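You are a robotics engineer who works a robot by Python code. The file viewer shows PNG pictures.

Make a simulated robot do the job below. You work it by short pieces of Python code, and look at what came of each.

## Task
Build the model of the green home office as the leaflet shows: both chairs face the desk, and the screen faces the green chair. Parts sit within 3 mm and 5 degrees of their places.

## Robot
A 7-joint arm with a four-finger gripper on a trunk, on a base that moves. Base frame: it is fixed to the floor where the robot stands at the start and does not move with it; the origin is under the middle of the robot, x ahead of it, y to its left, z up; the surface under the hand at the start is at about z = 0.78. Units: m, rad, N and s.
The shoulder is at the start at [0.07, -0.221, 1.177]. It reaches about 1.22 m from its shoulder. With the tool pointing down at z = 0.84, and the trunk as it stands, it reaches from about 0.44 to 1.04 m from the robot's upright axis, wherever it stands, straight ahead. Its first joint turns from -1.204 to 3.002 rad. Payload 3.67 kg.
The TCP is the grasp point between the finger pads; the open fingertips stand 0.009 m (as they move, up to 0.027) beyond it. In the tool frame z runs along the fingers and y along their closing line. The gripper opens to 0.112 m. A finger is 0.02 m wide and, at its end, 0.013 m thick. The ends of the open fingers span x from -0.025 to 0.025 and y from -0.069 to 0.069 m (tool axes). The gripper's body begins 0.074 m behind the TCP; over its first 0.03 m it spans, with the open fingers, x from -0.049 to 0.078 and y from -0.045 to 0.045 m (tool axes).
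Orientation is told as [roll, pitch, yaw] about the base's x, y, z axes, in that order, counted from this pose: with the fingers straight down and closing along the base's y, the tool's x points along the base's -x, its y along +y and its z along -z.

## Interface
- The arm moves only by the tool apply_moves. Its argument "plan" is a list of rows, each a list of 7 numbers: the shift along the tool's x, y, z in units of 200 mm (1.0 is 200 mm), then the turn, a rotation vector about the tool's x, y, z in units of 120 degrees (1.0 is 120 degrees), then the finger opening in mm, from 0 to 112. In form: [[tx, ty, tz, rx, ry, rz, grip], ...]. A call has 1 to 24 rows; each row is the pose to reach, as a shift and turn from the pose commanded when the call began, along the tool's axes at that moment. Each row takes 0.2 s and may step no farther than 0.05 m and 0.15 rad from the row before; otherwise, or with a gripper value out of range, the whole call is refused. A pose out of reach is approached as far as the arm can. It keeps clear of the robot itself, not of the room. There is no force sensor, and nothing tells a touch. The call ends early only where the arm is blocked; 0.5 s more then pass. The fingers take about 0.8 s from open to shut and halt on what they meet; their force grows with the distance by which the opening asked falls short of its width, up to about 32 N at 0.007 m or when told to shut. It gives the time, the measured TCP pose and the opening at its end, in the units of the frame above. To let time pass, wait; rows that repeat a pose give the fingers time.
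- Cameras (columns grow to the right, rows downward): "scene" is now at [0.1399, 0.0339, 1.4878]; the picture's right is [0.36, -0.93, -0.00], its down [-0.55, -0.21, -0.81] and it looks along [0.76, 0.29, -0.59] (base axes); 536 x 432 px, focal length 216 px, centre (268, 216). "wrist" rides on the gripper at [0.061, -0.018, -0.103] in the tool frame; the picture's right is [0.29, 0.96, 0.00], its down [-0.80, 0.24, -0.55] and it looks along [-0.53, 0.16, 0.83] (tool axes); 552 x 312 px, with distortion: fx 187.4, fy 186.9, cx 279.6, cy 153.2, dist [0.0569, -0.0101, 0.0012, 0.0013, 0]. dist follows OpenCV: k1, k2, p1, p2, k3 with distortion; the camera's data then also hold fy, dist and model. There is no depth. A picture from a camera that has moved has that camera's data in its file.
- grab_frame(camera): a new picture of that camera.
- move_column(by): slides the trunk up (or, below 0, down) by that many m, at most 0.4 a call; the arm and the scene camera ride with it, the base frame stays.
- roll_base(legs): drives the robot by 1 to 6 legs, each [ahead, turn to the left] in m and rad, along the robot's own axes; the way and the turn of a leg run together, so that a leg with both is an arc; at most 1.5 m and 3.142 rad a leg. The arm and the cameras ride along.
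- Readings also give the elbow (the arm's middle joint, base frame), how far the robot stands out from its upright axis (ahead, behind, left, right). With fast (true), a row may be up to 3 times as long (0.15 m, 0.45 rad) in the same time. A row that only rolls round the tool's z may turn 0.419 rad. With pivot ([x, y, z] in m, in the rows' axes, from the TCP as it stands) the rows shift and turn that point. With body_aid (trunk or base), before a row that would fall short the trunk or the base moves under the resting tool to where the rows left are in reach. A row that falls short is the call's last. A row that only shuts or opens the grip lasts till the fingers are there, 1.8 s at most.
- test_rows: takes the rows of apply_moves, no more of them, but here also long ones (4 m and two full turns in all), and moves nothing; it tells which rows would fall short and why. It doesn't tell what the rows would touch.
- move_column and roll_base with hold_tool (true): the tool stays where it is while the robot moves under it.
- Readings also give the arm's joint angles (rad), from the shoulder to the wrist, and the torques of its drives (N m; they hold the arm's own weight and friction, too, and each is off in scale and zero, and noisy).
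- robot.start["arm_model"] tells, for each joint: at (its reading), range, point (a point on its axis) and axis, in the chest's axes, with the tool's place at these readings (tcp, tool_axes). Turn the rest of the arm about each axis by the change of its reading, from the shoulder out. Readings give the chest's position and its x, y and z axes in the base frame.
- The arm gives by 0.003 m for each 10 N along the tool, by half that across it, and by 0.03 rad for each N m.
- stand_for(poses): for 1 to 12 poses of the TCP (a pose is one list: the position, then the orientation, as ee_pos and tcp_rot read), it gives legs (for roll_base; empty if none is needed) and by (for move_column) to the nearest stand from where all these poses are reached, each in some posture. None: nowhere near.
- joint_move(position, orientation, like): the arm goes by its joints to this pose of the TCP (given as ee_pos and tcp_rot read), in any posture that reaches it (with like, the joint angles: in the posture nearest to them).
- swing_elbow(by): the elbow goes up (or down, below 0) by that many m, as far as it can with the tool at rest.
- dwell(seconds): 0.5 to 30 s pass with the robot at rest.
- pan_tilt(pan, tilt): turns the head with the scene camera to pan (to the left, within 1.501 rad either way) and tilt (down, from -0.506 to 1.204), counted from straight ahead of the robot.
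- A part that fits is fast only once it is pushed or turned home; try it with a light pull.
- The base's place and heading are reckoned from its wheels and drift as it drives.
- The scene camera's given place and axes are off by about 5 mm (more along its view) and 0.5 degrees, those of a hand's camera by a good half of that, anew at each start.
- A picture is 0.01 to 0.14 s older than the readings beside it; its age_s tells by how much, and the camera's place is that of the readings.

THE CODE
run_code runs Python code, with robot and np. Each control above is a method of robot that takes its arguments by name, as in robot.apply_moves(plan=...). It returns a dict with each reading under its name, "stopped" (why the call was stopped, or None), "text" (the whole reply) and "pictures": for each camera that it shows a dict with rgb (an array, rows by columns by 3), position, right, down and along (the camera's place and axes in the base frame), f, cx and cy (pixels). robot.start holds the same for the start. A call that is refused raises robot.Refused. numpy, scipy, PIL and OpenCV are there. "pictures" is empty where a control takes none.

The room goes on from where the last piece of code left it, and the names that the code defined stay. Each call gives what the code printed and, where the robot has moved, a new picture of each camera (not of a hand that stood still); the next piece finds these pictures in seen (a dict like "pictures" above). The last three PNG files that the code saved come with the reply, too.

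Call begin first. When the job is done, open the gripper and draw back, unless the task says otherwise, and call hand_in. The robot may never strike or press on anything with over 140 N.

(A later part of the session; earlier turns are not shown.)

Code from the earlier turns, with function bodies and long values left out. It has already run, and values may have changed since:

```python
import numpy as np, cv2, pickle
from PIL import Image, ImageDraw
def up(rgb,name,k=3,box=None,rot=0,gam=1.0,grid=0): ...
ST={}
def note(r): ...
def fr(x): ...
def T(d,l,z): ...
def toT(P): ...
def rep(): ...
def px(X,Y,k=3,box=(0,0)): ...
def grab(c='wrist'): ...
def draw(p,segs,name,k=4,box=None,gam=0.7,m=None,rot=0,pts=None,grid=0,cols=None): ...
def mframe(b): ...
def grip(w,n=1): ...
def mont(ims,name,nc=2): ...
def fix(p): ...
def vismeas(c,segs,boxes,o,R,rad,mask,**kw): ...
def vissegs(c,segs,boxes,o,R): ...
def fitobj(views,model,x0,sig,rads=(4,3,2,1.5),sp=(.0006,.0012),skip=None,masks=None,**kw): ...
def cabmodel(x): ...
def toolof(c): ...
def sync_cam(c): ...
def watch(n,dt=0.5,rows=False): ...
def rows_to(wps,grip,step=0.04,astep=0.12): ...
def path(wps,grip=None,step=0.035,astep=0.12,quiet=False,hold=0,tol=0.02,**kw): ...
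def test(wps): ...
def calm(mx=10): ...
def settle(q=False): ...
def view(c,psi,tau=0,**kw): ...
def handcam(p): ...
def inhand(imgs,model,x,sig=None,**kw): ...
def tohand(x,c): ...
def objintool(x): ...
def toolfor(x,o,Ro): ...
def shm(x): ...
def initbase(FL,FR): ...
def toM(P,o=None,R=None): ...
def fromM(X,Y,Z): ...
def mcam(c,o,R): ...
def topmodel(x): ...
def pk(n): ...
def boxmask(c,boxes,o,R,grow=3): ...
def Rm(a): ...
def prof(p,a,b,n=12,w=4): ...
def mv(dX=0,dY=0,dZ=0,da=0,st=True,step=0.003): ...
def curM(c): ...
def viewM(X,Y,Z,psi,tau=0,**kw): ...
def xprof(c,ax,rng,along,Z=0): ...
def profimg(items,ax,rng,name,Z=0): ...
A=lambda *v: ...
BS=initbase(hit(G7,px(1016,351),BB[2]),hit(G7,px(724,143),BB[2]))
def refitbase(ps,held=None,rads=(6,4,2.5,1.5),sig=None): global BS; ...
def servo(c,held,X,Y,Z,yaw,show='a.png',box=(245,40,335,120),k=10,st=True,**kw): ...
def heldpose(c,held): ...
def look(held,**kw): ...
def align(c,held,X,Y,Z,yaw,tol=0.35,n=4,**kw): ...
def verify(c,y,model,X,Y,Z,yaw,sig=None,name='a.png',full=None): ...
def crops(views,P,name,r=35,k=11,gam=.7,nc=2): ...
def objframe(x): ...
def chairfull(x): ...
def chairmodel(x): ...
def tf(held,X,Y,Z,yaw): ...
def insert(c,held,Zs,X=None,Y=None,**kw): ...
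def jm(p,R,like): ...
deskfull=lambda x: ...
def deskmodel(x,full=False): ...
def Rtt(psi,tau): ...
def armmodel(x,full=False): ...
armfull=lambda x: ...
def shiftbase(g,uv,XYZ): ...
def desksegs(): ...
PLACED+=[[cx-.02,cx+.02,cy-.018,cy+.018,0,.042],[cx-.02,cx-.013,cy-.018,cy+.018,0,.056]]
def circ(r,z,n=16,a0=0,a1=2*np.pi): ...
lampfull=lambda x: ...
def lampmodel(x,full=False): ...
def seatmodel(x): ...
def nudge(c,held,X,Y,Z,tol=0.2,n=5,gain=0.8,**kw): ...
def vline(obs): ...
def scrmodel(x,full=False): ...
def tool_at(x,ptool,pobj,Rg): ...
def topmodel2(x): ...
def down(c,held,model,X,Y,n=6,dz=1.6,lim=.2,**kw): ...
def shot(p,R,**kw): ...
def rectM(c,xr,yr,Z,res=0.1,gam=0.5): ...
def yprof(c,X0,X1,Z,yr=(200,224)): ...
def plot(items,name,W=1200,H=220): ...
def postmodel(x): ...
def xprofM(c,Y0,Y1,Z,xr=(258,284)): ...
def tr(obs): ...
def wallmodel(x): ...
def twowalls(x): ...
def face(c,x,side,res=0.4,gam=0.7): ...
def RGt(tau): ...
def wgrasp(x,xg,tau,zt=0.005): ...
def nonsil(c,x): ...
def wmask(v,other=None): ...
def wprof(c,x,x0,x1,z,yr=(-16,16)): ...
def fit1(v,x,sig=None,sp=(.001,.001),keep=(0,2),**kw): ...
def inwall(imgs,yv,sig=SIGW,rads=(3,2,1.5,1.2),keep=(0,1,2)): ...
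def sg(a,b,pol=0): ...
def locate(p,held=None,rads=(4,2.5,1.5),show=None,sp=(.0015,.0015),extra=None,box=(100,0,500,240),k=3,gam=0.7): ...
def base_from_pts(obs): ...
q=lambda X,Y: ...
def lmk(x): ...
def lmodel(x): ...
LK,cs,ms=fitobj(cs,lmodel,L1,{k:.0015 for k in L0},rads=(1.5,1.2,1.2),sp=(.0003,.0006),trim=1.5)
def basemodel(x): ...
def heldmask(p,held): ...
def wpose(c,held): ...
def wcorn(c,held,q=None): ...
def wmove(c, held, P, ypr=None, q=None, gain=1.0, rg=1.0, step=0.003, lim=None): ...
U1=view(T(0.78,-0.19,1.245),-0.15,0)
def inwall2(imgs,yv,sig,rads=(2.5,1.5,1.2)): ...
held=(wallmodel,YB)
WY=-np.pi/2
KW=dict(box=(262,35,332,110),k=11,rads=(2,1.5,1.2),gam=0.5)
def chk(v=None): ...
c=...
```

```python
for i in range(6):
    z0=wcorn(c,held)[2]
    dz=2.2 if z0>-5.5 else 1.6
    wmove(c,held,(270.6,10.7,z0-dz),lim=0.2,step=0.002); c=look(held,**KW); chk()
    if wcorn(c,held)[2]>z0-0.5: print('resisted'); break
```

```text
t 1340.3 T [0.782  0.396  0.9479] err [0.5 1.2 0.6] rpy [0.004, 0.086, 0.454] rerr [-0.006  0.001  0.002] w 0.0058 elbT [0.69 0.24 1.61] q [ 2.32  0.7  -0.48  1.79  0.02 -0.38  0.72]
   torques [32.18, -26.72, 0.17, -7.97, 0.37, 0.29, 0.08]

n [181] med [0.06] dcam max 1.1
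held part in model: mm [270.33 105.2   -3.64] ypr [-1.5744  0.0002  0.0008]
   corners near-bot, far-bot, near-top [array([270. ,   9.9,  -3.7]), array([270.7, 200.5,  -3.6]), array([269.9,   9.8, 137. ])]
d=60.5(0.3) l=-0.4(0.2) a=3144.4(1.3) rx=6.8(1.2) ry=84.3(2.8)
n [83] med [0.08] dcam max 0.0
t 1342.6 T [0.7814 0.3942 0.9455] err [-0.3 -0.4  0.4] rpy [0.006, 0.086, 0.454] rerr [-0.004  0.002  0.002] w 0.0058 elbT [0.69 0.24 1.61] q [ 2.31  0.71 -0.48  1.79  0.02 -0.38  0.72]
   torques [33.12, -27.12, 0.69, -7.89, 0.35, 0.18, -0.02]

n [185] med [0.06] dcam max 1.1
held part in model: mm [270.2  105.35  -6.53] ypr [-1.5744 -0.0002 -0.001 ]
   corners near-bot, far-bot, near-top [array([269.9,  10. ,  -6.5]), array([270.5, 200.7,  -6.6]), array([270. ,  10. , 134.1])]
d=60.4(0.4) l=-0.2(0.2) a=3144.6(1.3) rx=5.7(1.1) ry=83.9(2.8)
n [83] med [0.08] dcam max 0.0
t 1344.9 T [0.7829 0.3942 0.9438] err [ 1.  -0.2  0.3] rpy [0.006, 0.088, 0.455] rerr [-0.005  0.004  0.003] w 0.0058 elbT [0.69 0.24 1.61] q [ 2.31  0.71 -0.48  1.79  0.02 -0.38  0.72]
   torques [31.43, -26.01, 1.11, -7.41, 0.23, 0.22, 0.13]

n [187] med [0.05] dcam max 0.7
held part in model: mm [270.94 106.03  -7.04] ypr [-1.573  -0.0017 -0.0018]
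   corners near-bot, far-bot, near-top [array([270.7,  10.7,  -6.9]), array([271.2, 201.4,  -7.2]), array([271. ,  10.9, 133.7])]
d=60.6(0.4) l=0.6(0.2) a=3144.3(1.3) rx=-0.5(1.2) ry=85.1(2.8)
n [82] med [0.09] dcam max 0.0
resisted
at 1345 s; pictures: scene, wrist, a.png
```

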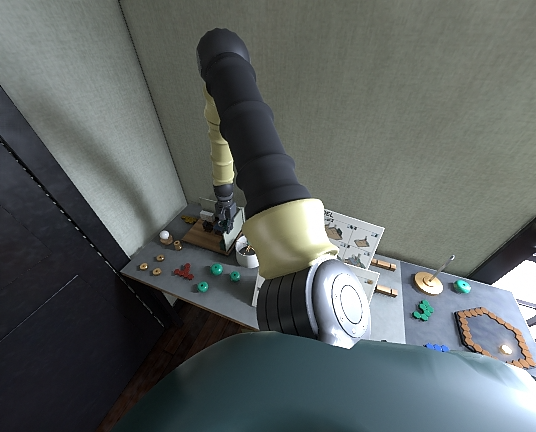

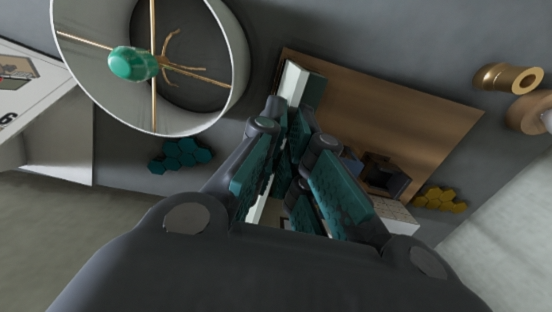

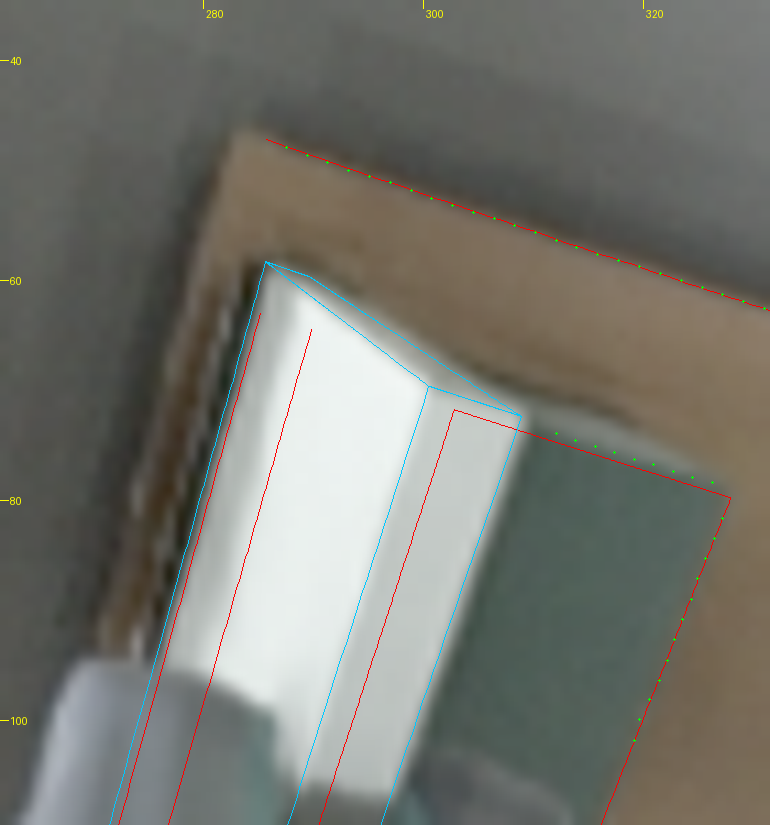

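```python
for i in range(2):
    z0=wcorn(c,held)[2]
    mv(0,0,-1.4,step=0.002); print(ST['r']['joint torques']); c=look(held,**KW); chk()
    if wcorn(c,held)[2]>z0-0.45: print('home'); break
```

```text
t 1347.0 T [0.7828 0.3941 0.9438] err [ 0.8 -0.2  1.7] rpy [0.006, 0.088, 0.455] rerr [-0.005  0.004  0.003] w 0.0058 elbT [0.69 0.25 1.61] q [ 2.31  0.71 -0.48  1.79  0.02 -0.38  0.72]
[29.34, -25.64, 1.65, -5.69, 0.3, 0.25, 0.12]

n [187] med [0.05] dcam max 0.7
held part in model: mm [270.99 105.95  -7.  ] ypr [-1.5731 -0.0014 -0.0018]
   corners near-bot, far-bot, near-top [array([270.8,  10.6,  -6.9]), array([271.2, 201.3,  -7.1]), array([271. ,  10.8, 133.8])]
d=60.6(0.4) l=0.6(0.2) a=3144.3(1.3) rx=-0.6(1.2) ry=84.9(2.8)
n [82] med [0.09] dcam max 0.0
home
at 1347 s; pictures: scene, wrist, a.png
```

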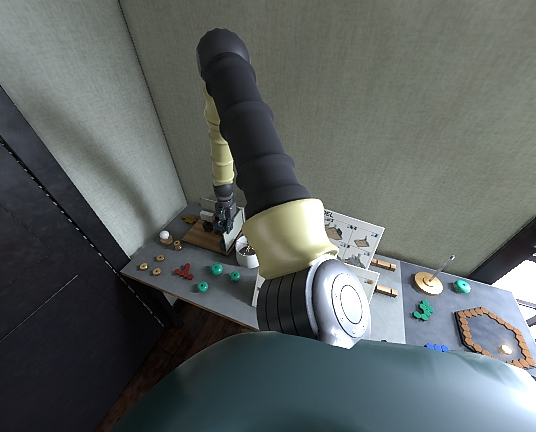

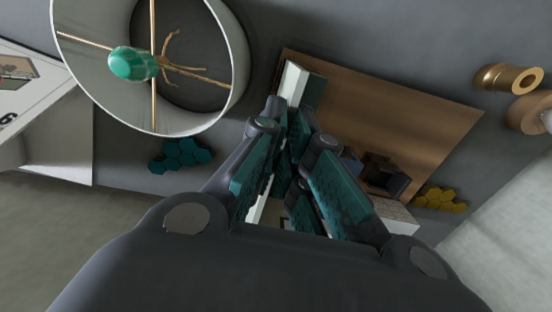

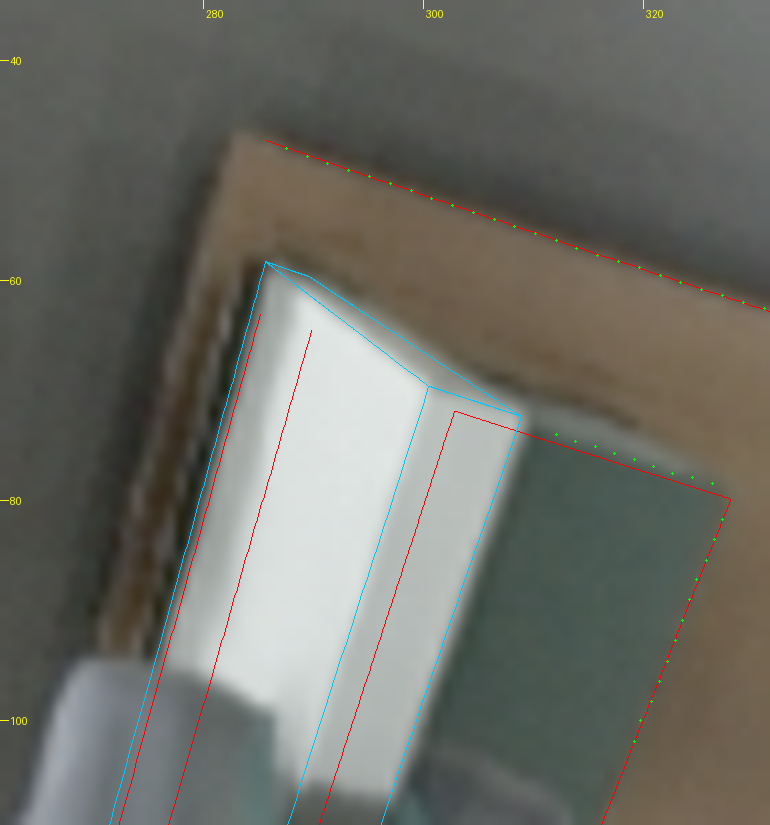

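```python
mv(0,0,1.8,step=0.002)
grip(12,2); grip(22,2); calm()
mv(0,0,20,step=0.005); mv(0,0,60,step=0.015); grip(112,2)
F1=viewM(0.19,-0.02,0.36,0.0,5)
F2=viewM(0.02,-0.08,0.30,-0.7,20)
up(F1['rgb'],'a.png',k=5,box=(190,10,450,230),gam=0.7); up(F2['rgb'],'b.png',k=5,box=(170,20,430,240),gam=0.7,rot=180)
```

```text
t 1349.2 T [0.7826 0.394  0.9438] err [ 0.7 -0.4 -0.1] rpy [0.006, 0.088, 0.455] rerr [-0.005  0.004  0.003] w 0.0058 elbT [0.69 0.24 1.61] q [ 2.31  0.71 -0.48  1.79  0.02 -0.38  0.72]
grip 12 -> 0.0119 None
grip 22 -> 0.022 None
t 1356.2 T [0.784  0.3938 0.9653] err [ 2.  -0.6  1.4] rpy [0.005, 0.088, 0.454] rerr [-0.006  0.003  0.002] w 0.022 elbT [0.68 0.24 1.62] q [ 2.35  0.69 -0.5   1.8   0.02 -0.4   0.72]
t 1359.6 T [0.7837 0.3959 1.024 ] err [1.7 1.6 0.1] rpy [0.006, 0.09, 0.456] rerr [-0.006  0.005  0.004] w 0.022 elbT [0.66 0.22 1.67] q [ 2.46  0.64 -0.56  1.84  0.02 -0.47  0.73]
grip 112 -> 0.1115 None
t 1364.2 T [0.7719 0.4746 1.067 ] err [ 1.   0.1 -0. ] rpy [0.019, -0.084, 0.173] rerr [-0.006 -0.001  0.01 ] w 0.1115 elbT [0.55 0.29 1.69] q [ 2.35  0.39 -0.56  1.78  0.18 -0.47  1.03]
t 1368.2 T [0.7033 0.5797 1.0296] err [-0.5  0.7  0.6] rpy [0.097, -0.332, -0.548] rerr [-0.005  0.005  0.004] w 0.1115 elbT [0.35 0.41 1.55] q [ 1.97 -0.   -0.7   1.52  0.46 -0.74  1.82]
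at 1368 s; pictures: scene, wrist, a.png, b.png
```

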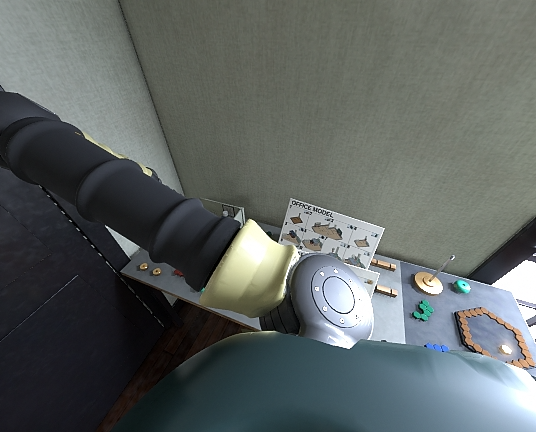

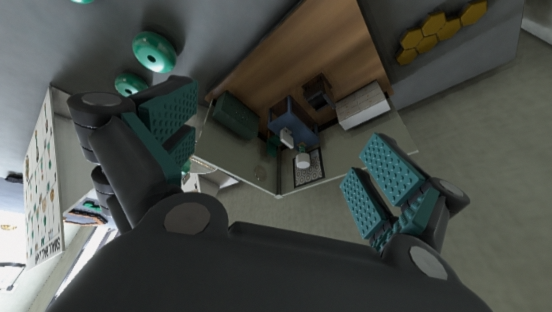

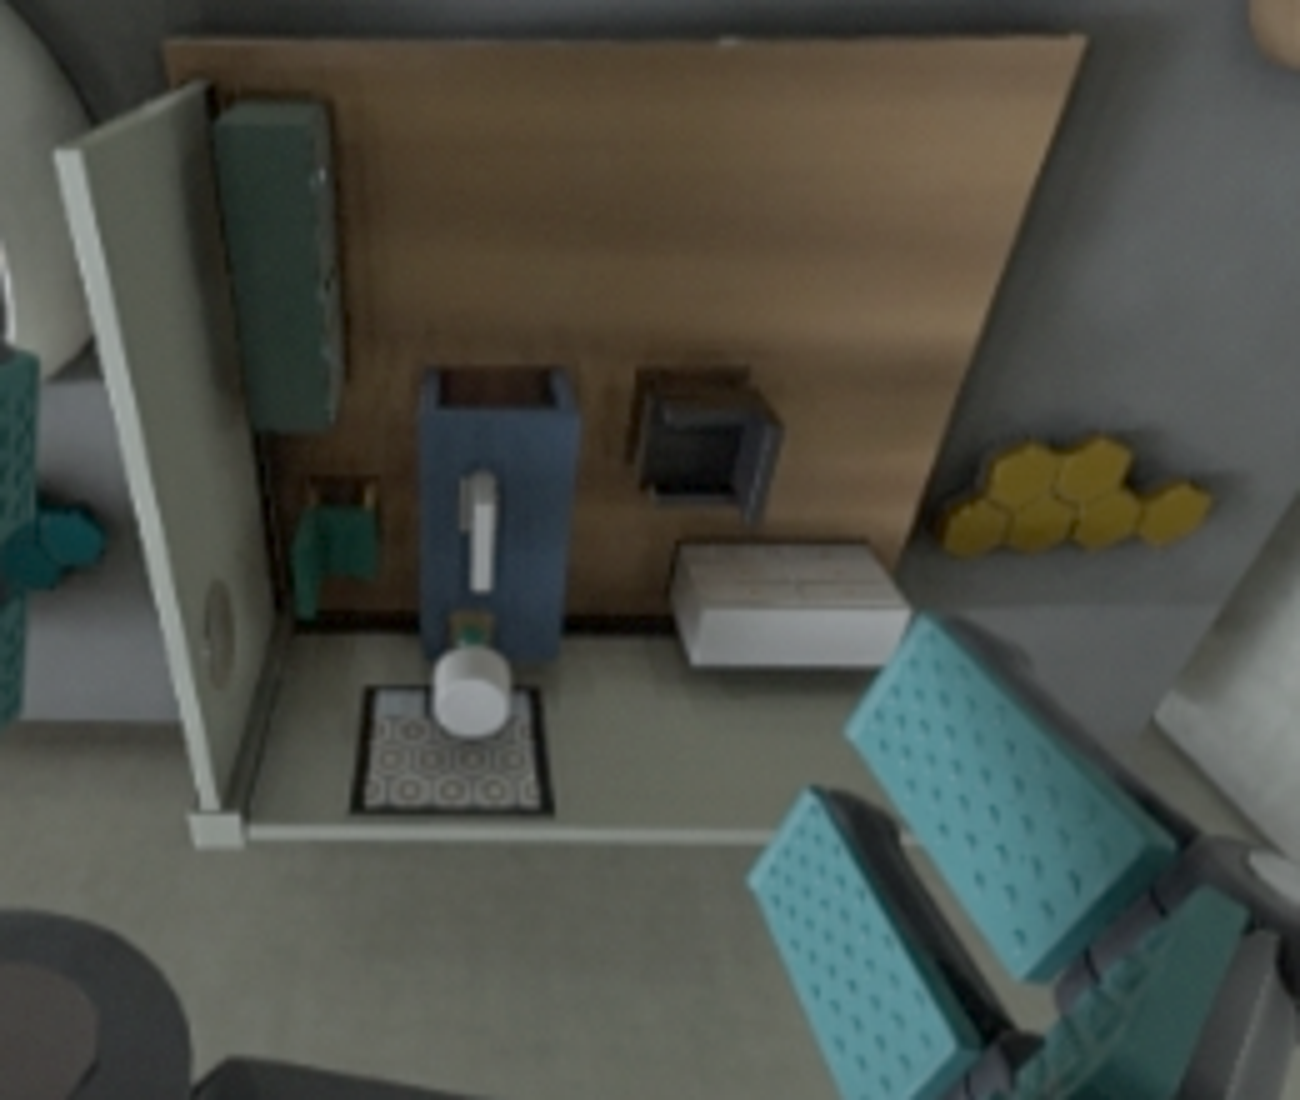

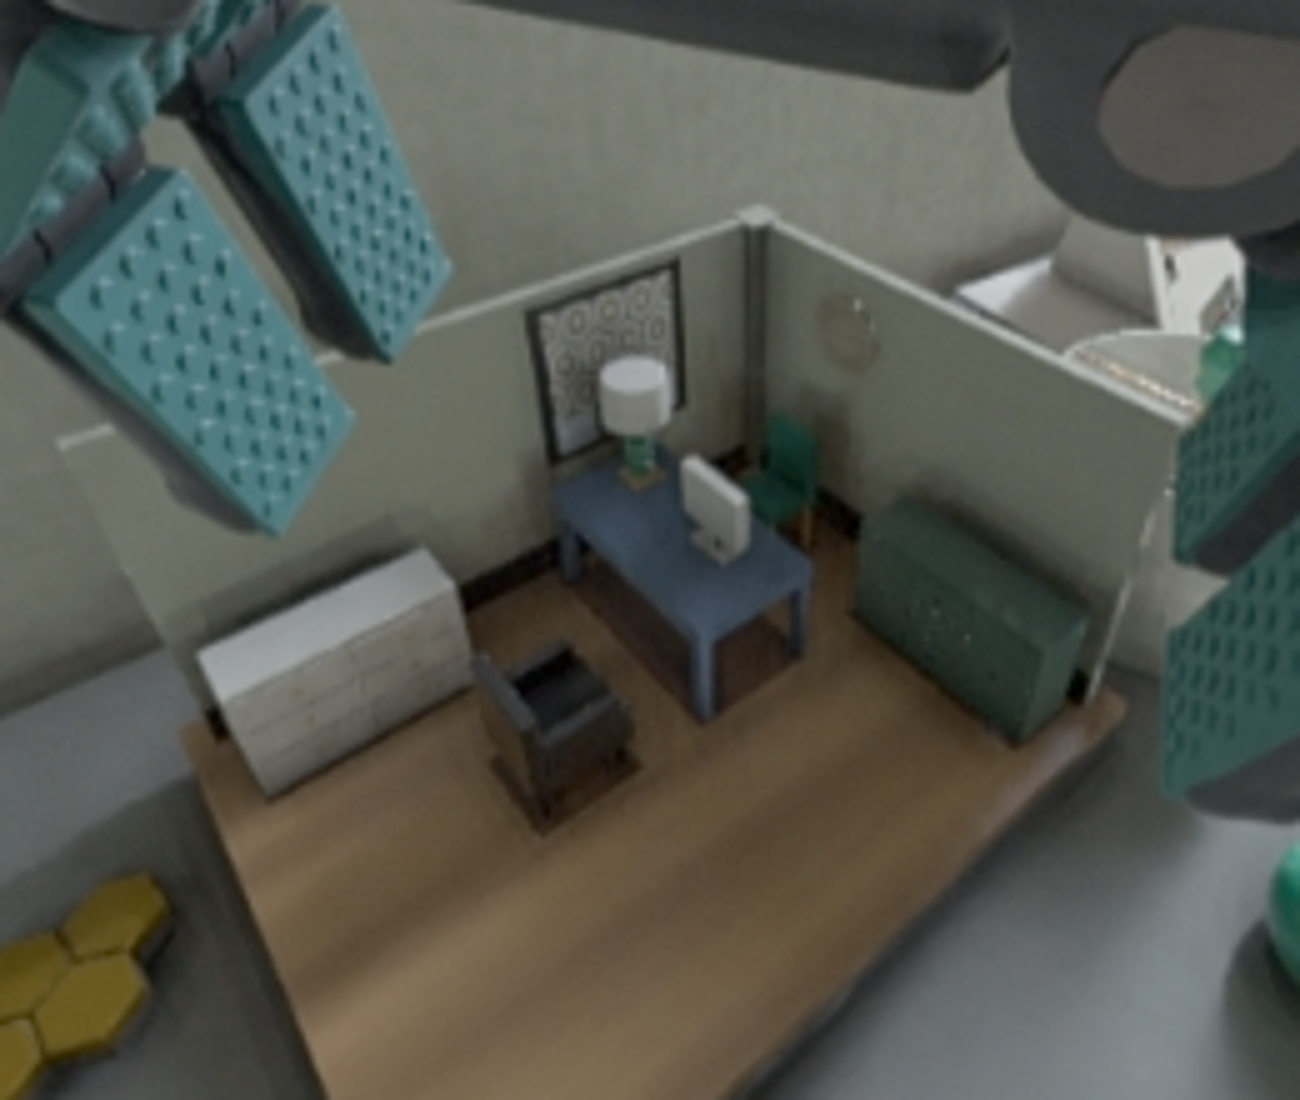

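```python
F3=viewM(0.21,0.02,0.34,0.45,0)
WALLS=[[.0105,.2595,.2083,.2128,0,.131],[.2685,.2727,.0115,.2,0,.131]]
def finalmodel(x):
    o,R=mframe([BS[k] for k in 'dlza']); S,Bx=lmk(x)
    def top(a,b,z1,z2,ax):
        n=np.array([0,.0026,0]) if ax==0 else np.array([.0026,0,0]); a=np.array([*a,z1]); b=np.array([*b,z2])
        return [(a-n,b-n,0),(a+n,b+n,0),(a-n,a+n,0)]
    S=S+top((x['Ax'],x['Ay1']),(.258,x['Ay2']),x['Az1'],x['Az2'],0)+top((x['Bx1'],x['By']),(x['Bx2'],.199),x['Bz1'],x['Bz2'],1)
    return o,R,S,Bx+PLACED[1:5]+WALLS
x0=dict(LK); x0.update(Ax=.0102,Ay1=.2105,Ay2=.2105,Az1=.133,Az2=.133,By=.0108,Bx1=.2706,Bx2=.2706,Bz1=.133,Bz2=.133)
FC=[locate(v,None,rads=(3,2,1.5)) for v in (F1,F2,F3)]
XF,cs,ms=fitobj(FC,finalmodel,x0,{k:.002 for k in ('Ax','Ay1','Ay2','Az1','Az2','By','Bx1','Bx2','Bz1','Bz2','lx','ly')},rads=(2,1.5,1.2),trim=1.0)
o,R,S,B=finalmodel(XF); draw(cs[0],vissegs(cs[0],S,B,o,R),'a.png',5,(190,10,450,230),0.7,m=ms[0])
def panel(v,uv,W=640,H=520):
    M=cv2.getPerspectiveTransform(np.float32([[0,0],[W,0],[W,H],[0,H]]),np.float32(uv))
    return Image.fromarray((255*(cv2.warpPerspective(v['rgb'],M,(W,H),flags=cv2.INTER_CUBIC|cv2.WARP_INVERSE_MAP)/255.)**0.8).astype(np.uint8))
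mont([panel(U1,[px(1076,215),px(912,228),px(902,138),px(1050,126)],800,600),panel(U1,[px(912,228),px(752,238),px(757,148),px(902,138)],800,600)],'b.png',2)
```

```text
t 1373.4 T [0.7963 0.4847 1.0422] err [0.7 0.8 1.1] rpy [-0.001, 0.003, 0.621] rerr [-0.003  0.002  0.008] w 0.1115 elbT [0.63 0.26 1.66] q [ 2.36  0.56 -0.48  1.67 -0.02 -0.54  0.7 ]

n [411] med [0.26] dcam max 0.6

n [292] med [0.19] dcam max 1.7

n [404] med [0.18] dcam max 2.2
lx=183.2(0.3) ly=181.0(0.3) Ax=10.2(2.0) Ay1=211.5(1.0) Ay2=212.6(0.9) Az1=133.2(1.0) Az2=131.9(0.8) By=11.6(0.3) Bx1=271.2(0.2) Bx2=271.2(0.3) Bz1=134.2(0.5) Bz2=132.7(0.6)
n [621, 409, 598] med [0.25, 0.19, 0.2] dcam max 4.3
at 1373 s; pictures: scene, wrist, a.png, b.png
```

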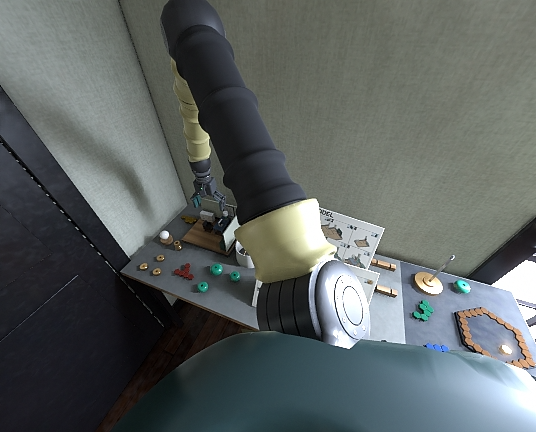

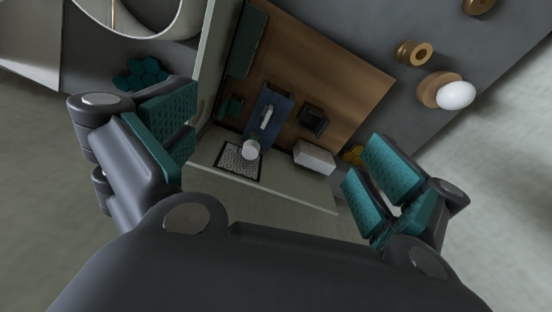

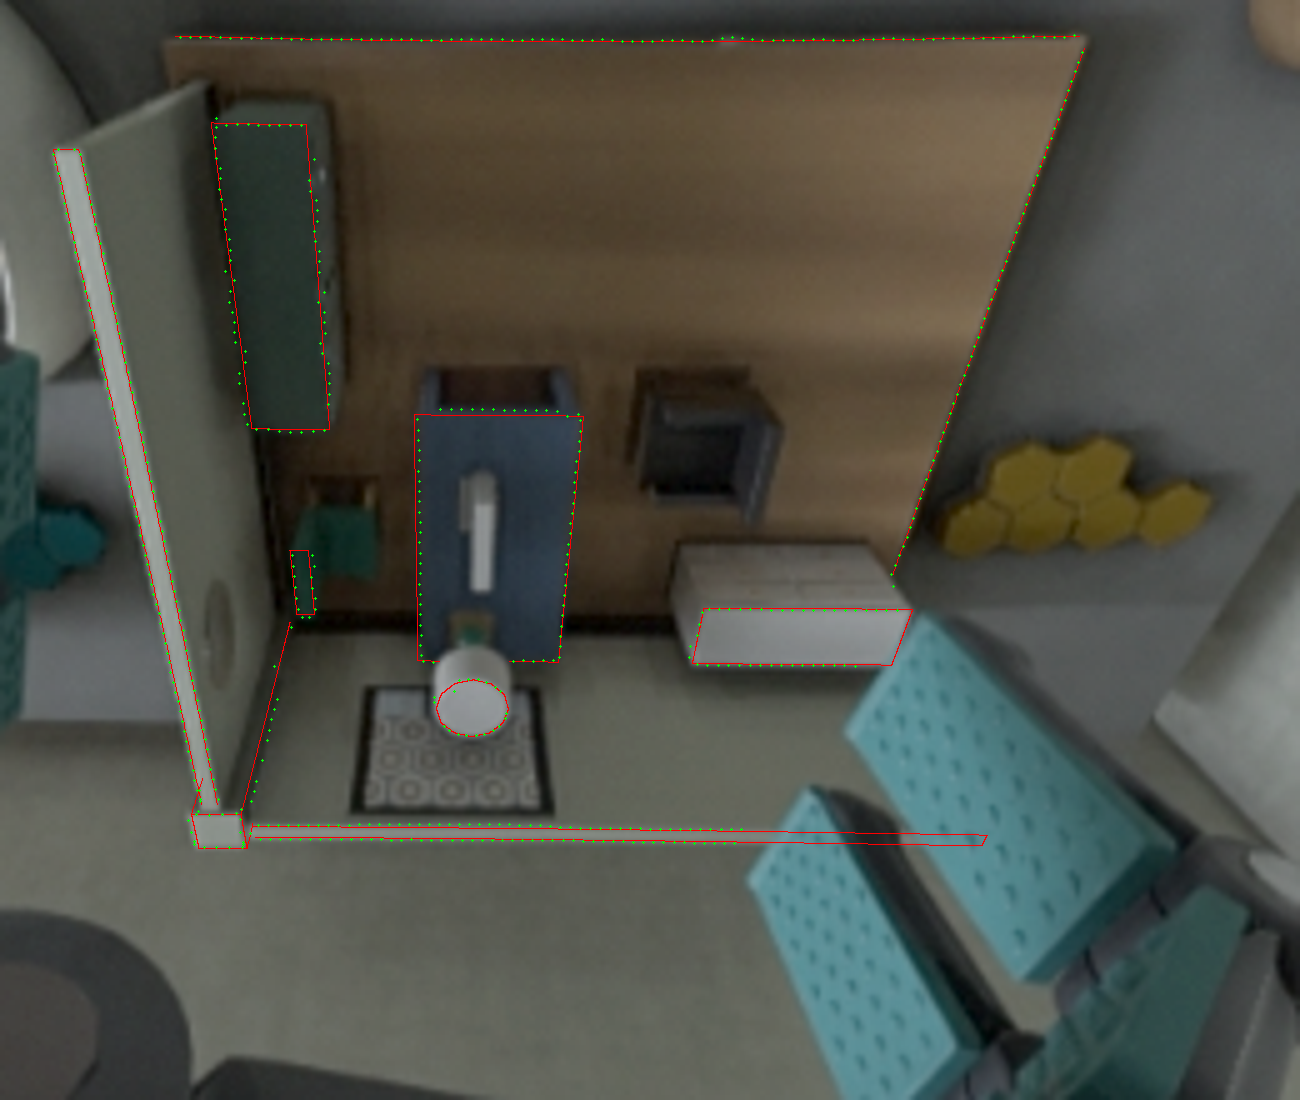

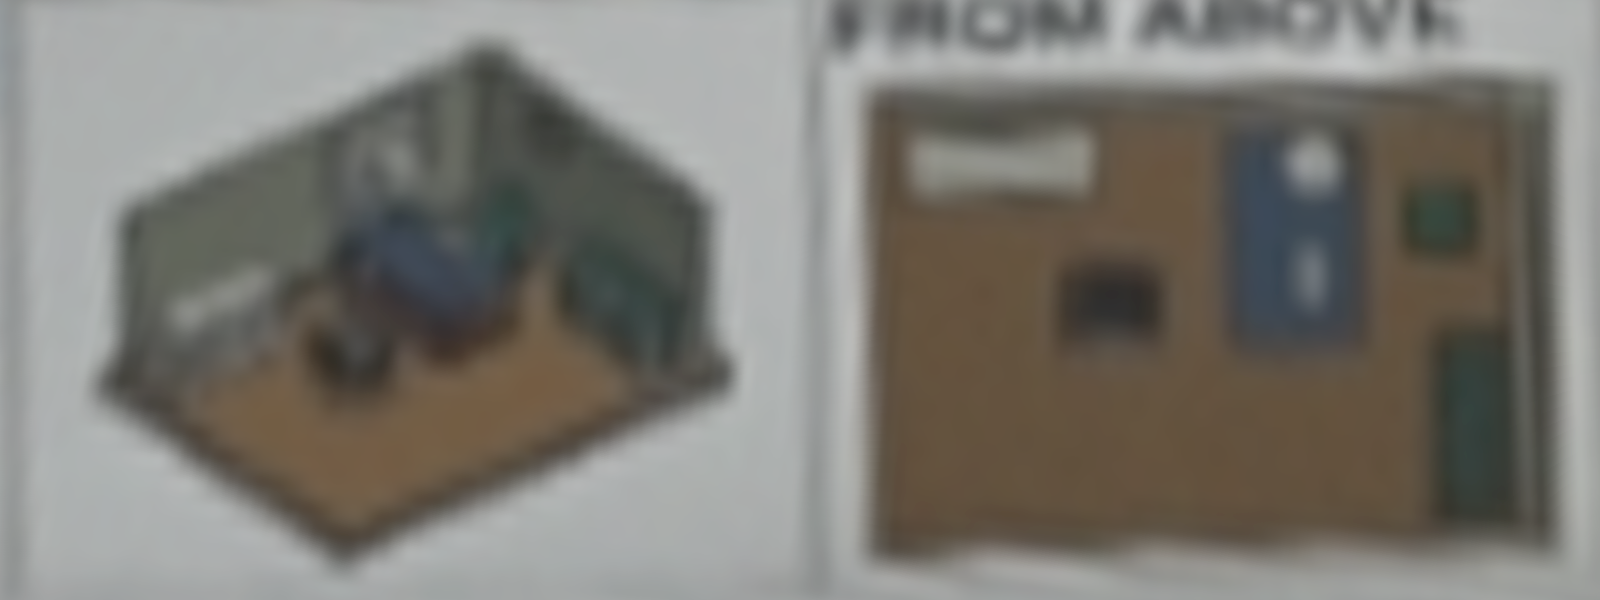

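```python
p0=toT(ST['cp'])
path([(T(p0[0]-0.04,p0[1],1.12),None),(T(0.58,0.38,1.17),Rtt(0.5,10))],grip=112); calm()
note(robot.dwell(seconds=2)); g=fix(grab()); s=robot.grab_frame(camera='scene')['pictures']['scene']
up(g['rgb'],'a.png',k=3,gam=0.7,rot=180); up(s['rgb'],'b.png',k=4,box=(100,170,440,340),gam=0.8); rep()
```

```text
t 1377.1 T [0.5812 0.3778 1.1701] err [ 1.2 -2.2  0.1] rpy [0.002, -0.172, 0.889] rerr [-0.001  0.003  0.001] w 0.1115 elbT [0.43 0.18 1.82] q [ 2.68  0.13 -0.46  2.29 -0.04 -0.24  0.71]
t 1380.8 T [0.5806 0.3775 1.1699] err [ 0.6 -2.5 -0.1] rpy [0.002, -0.17, 0.889] rerr [-0.002  0.004  0.001] w 0.1115 elbT [0.43 0.18 1.82] q [ 2.68  0.13 -0.46  2.29 -0.04 -0.25  0.71]
at 1381 s; pictures: scene, wrist, a.png, b.png
```

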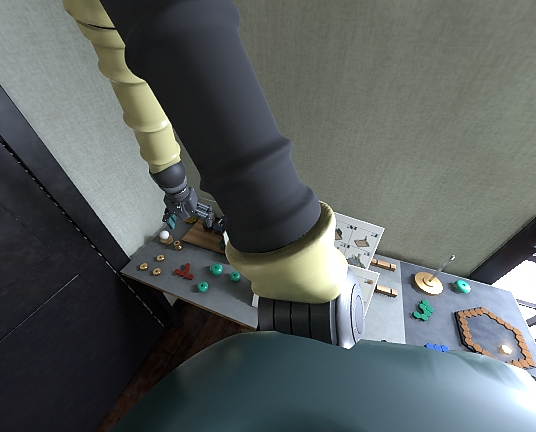

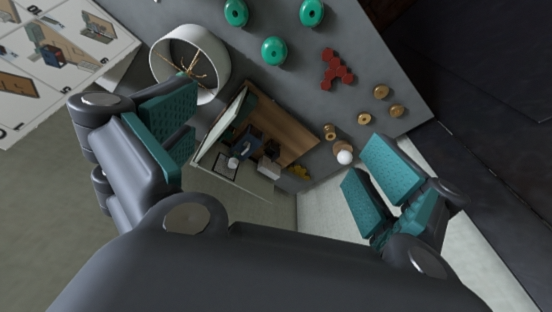

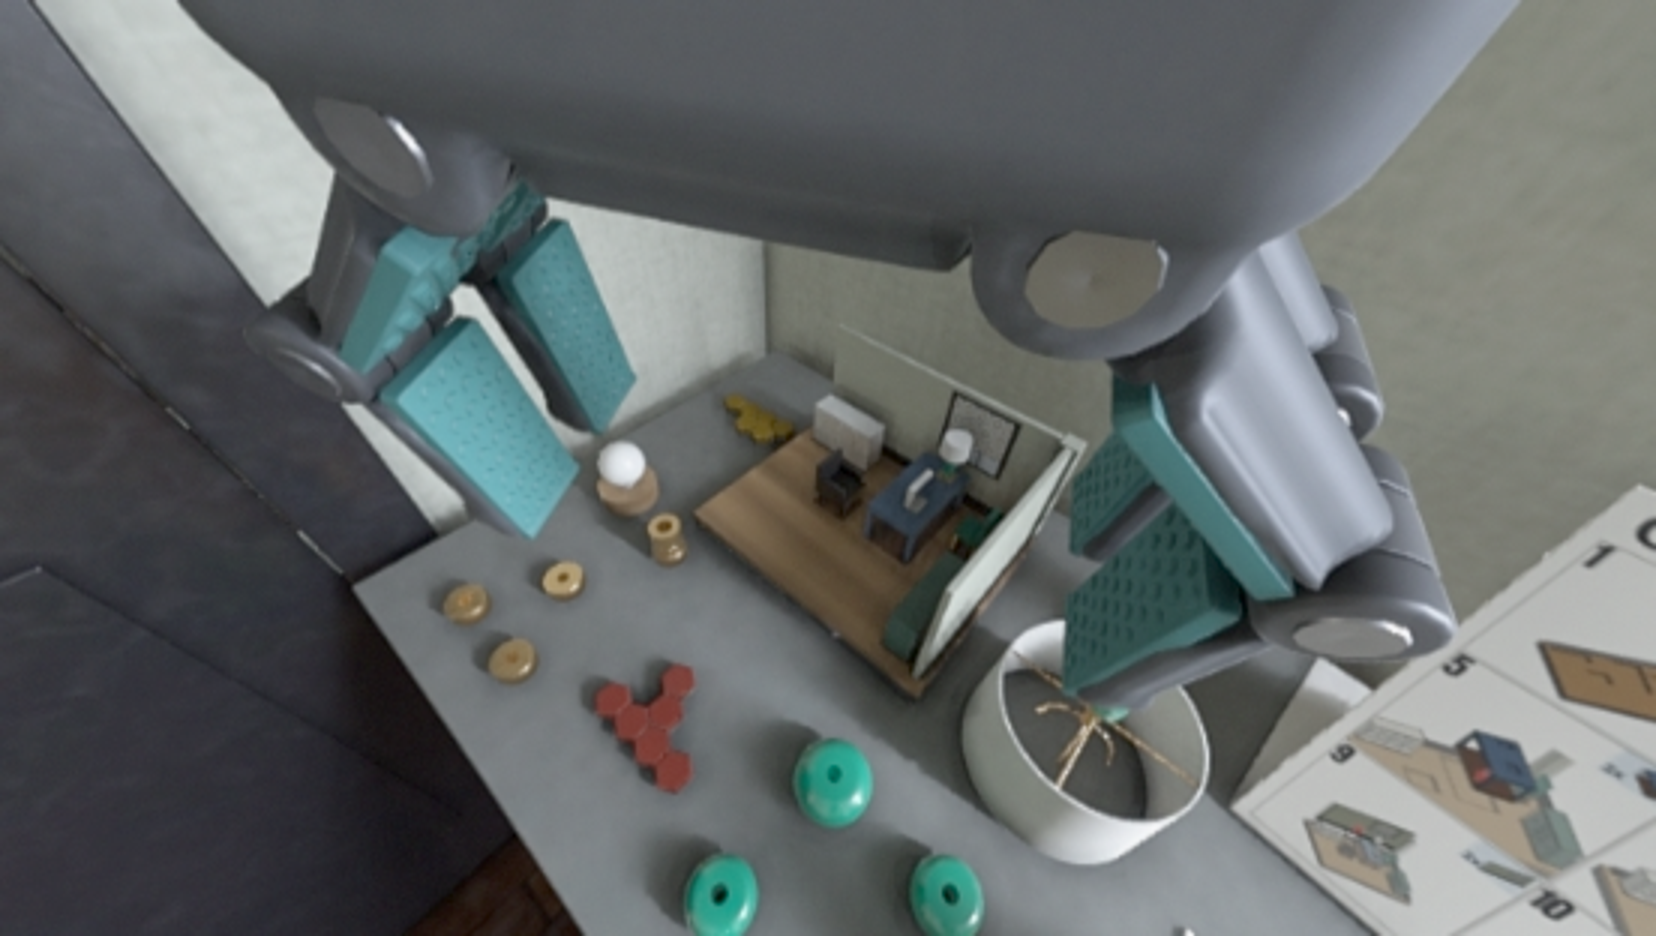

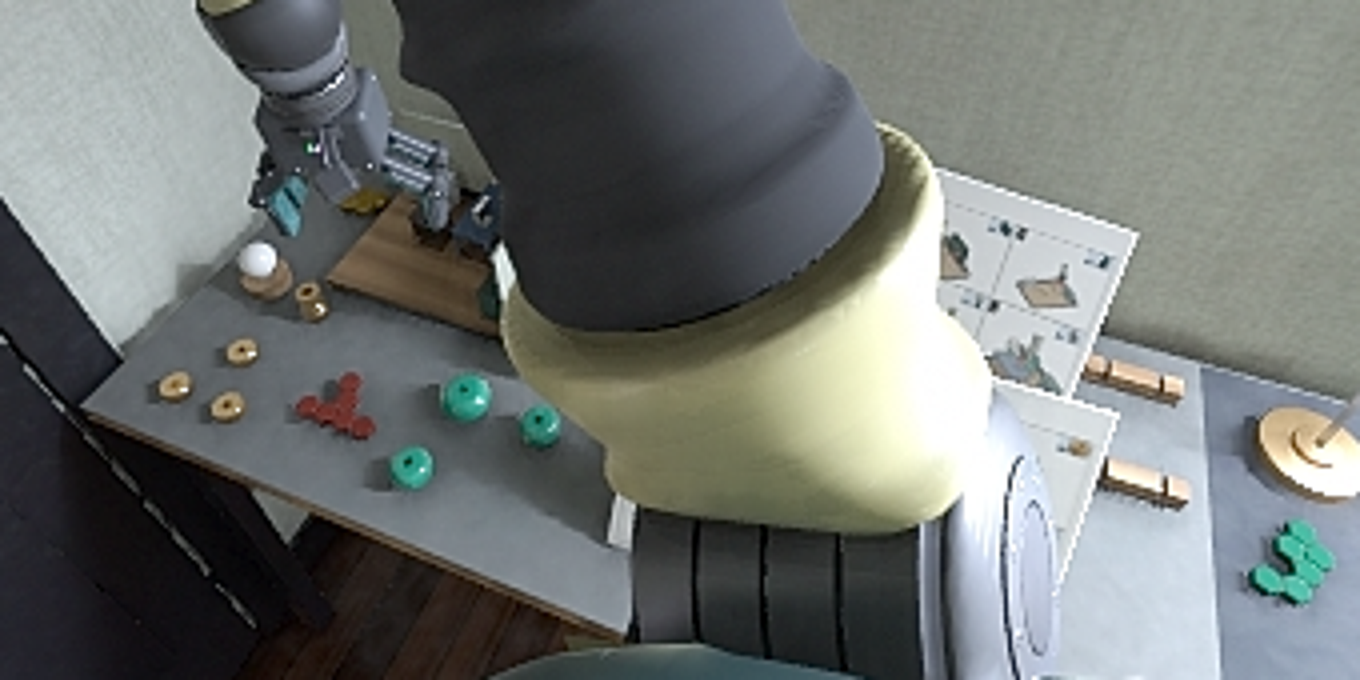

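Request:
hand_in()

```text
Handed in.
```

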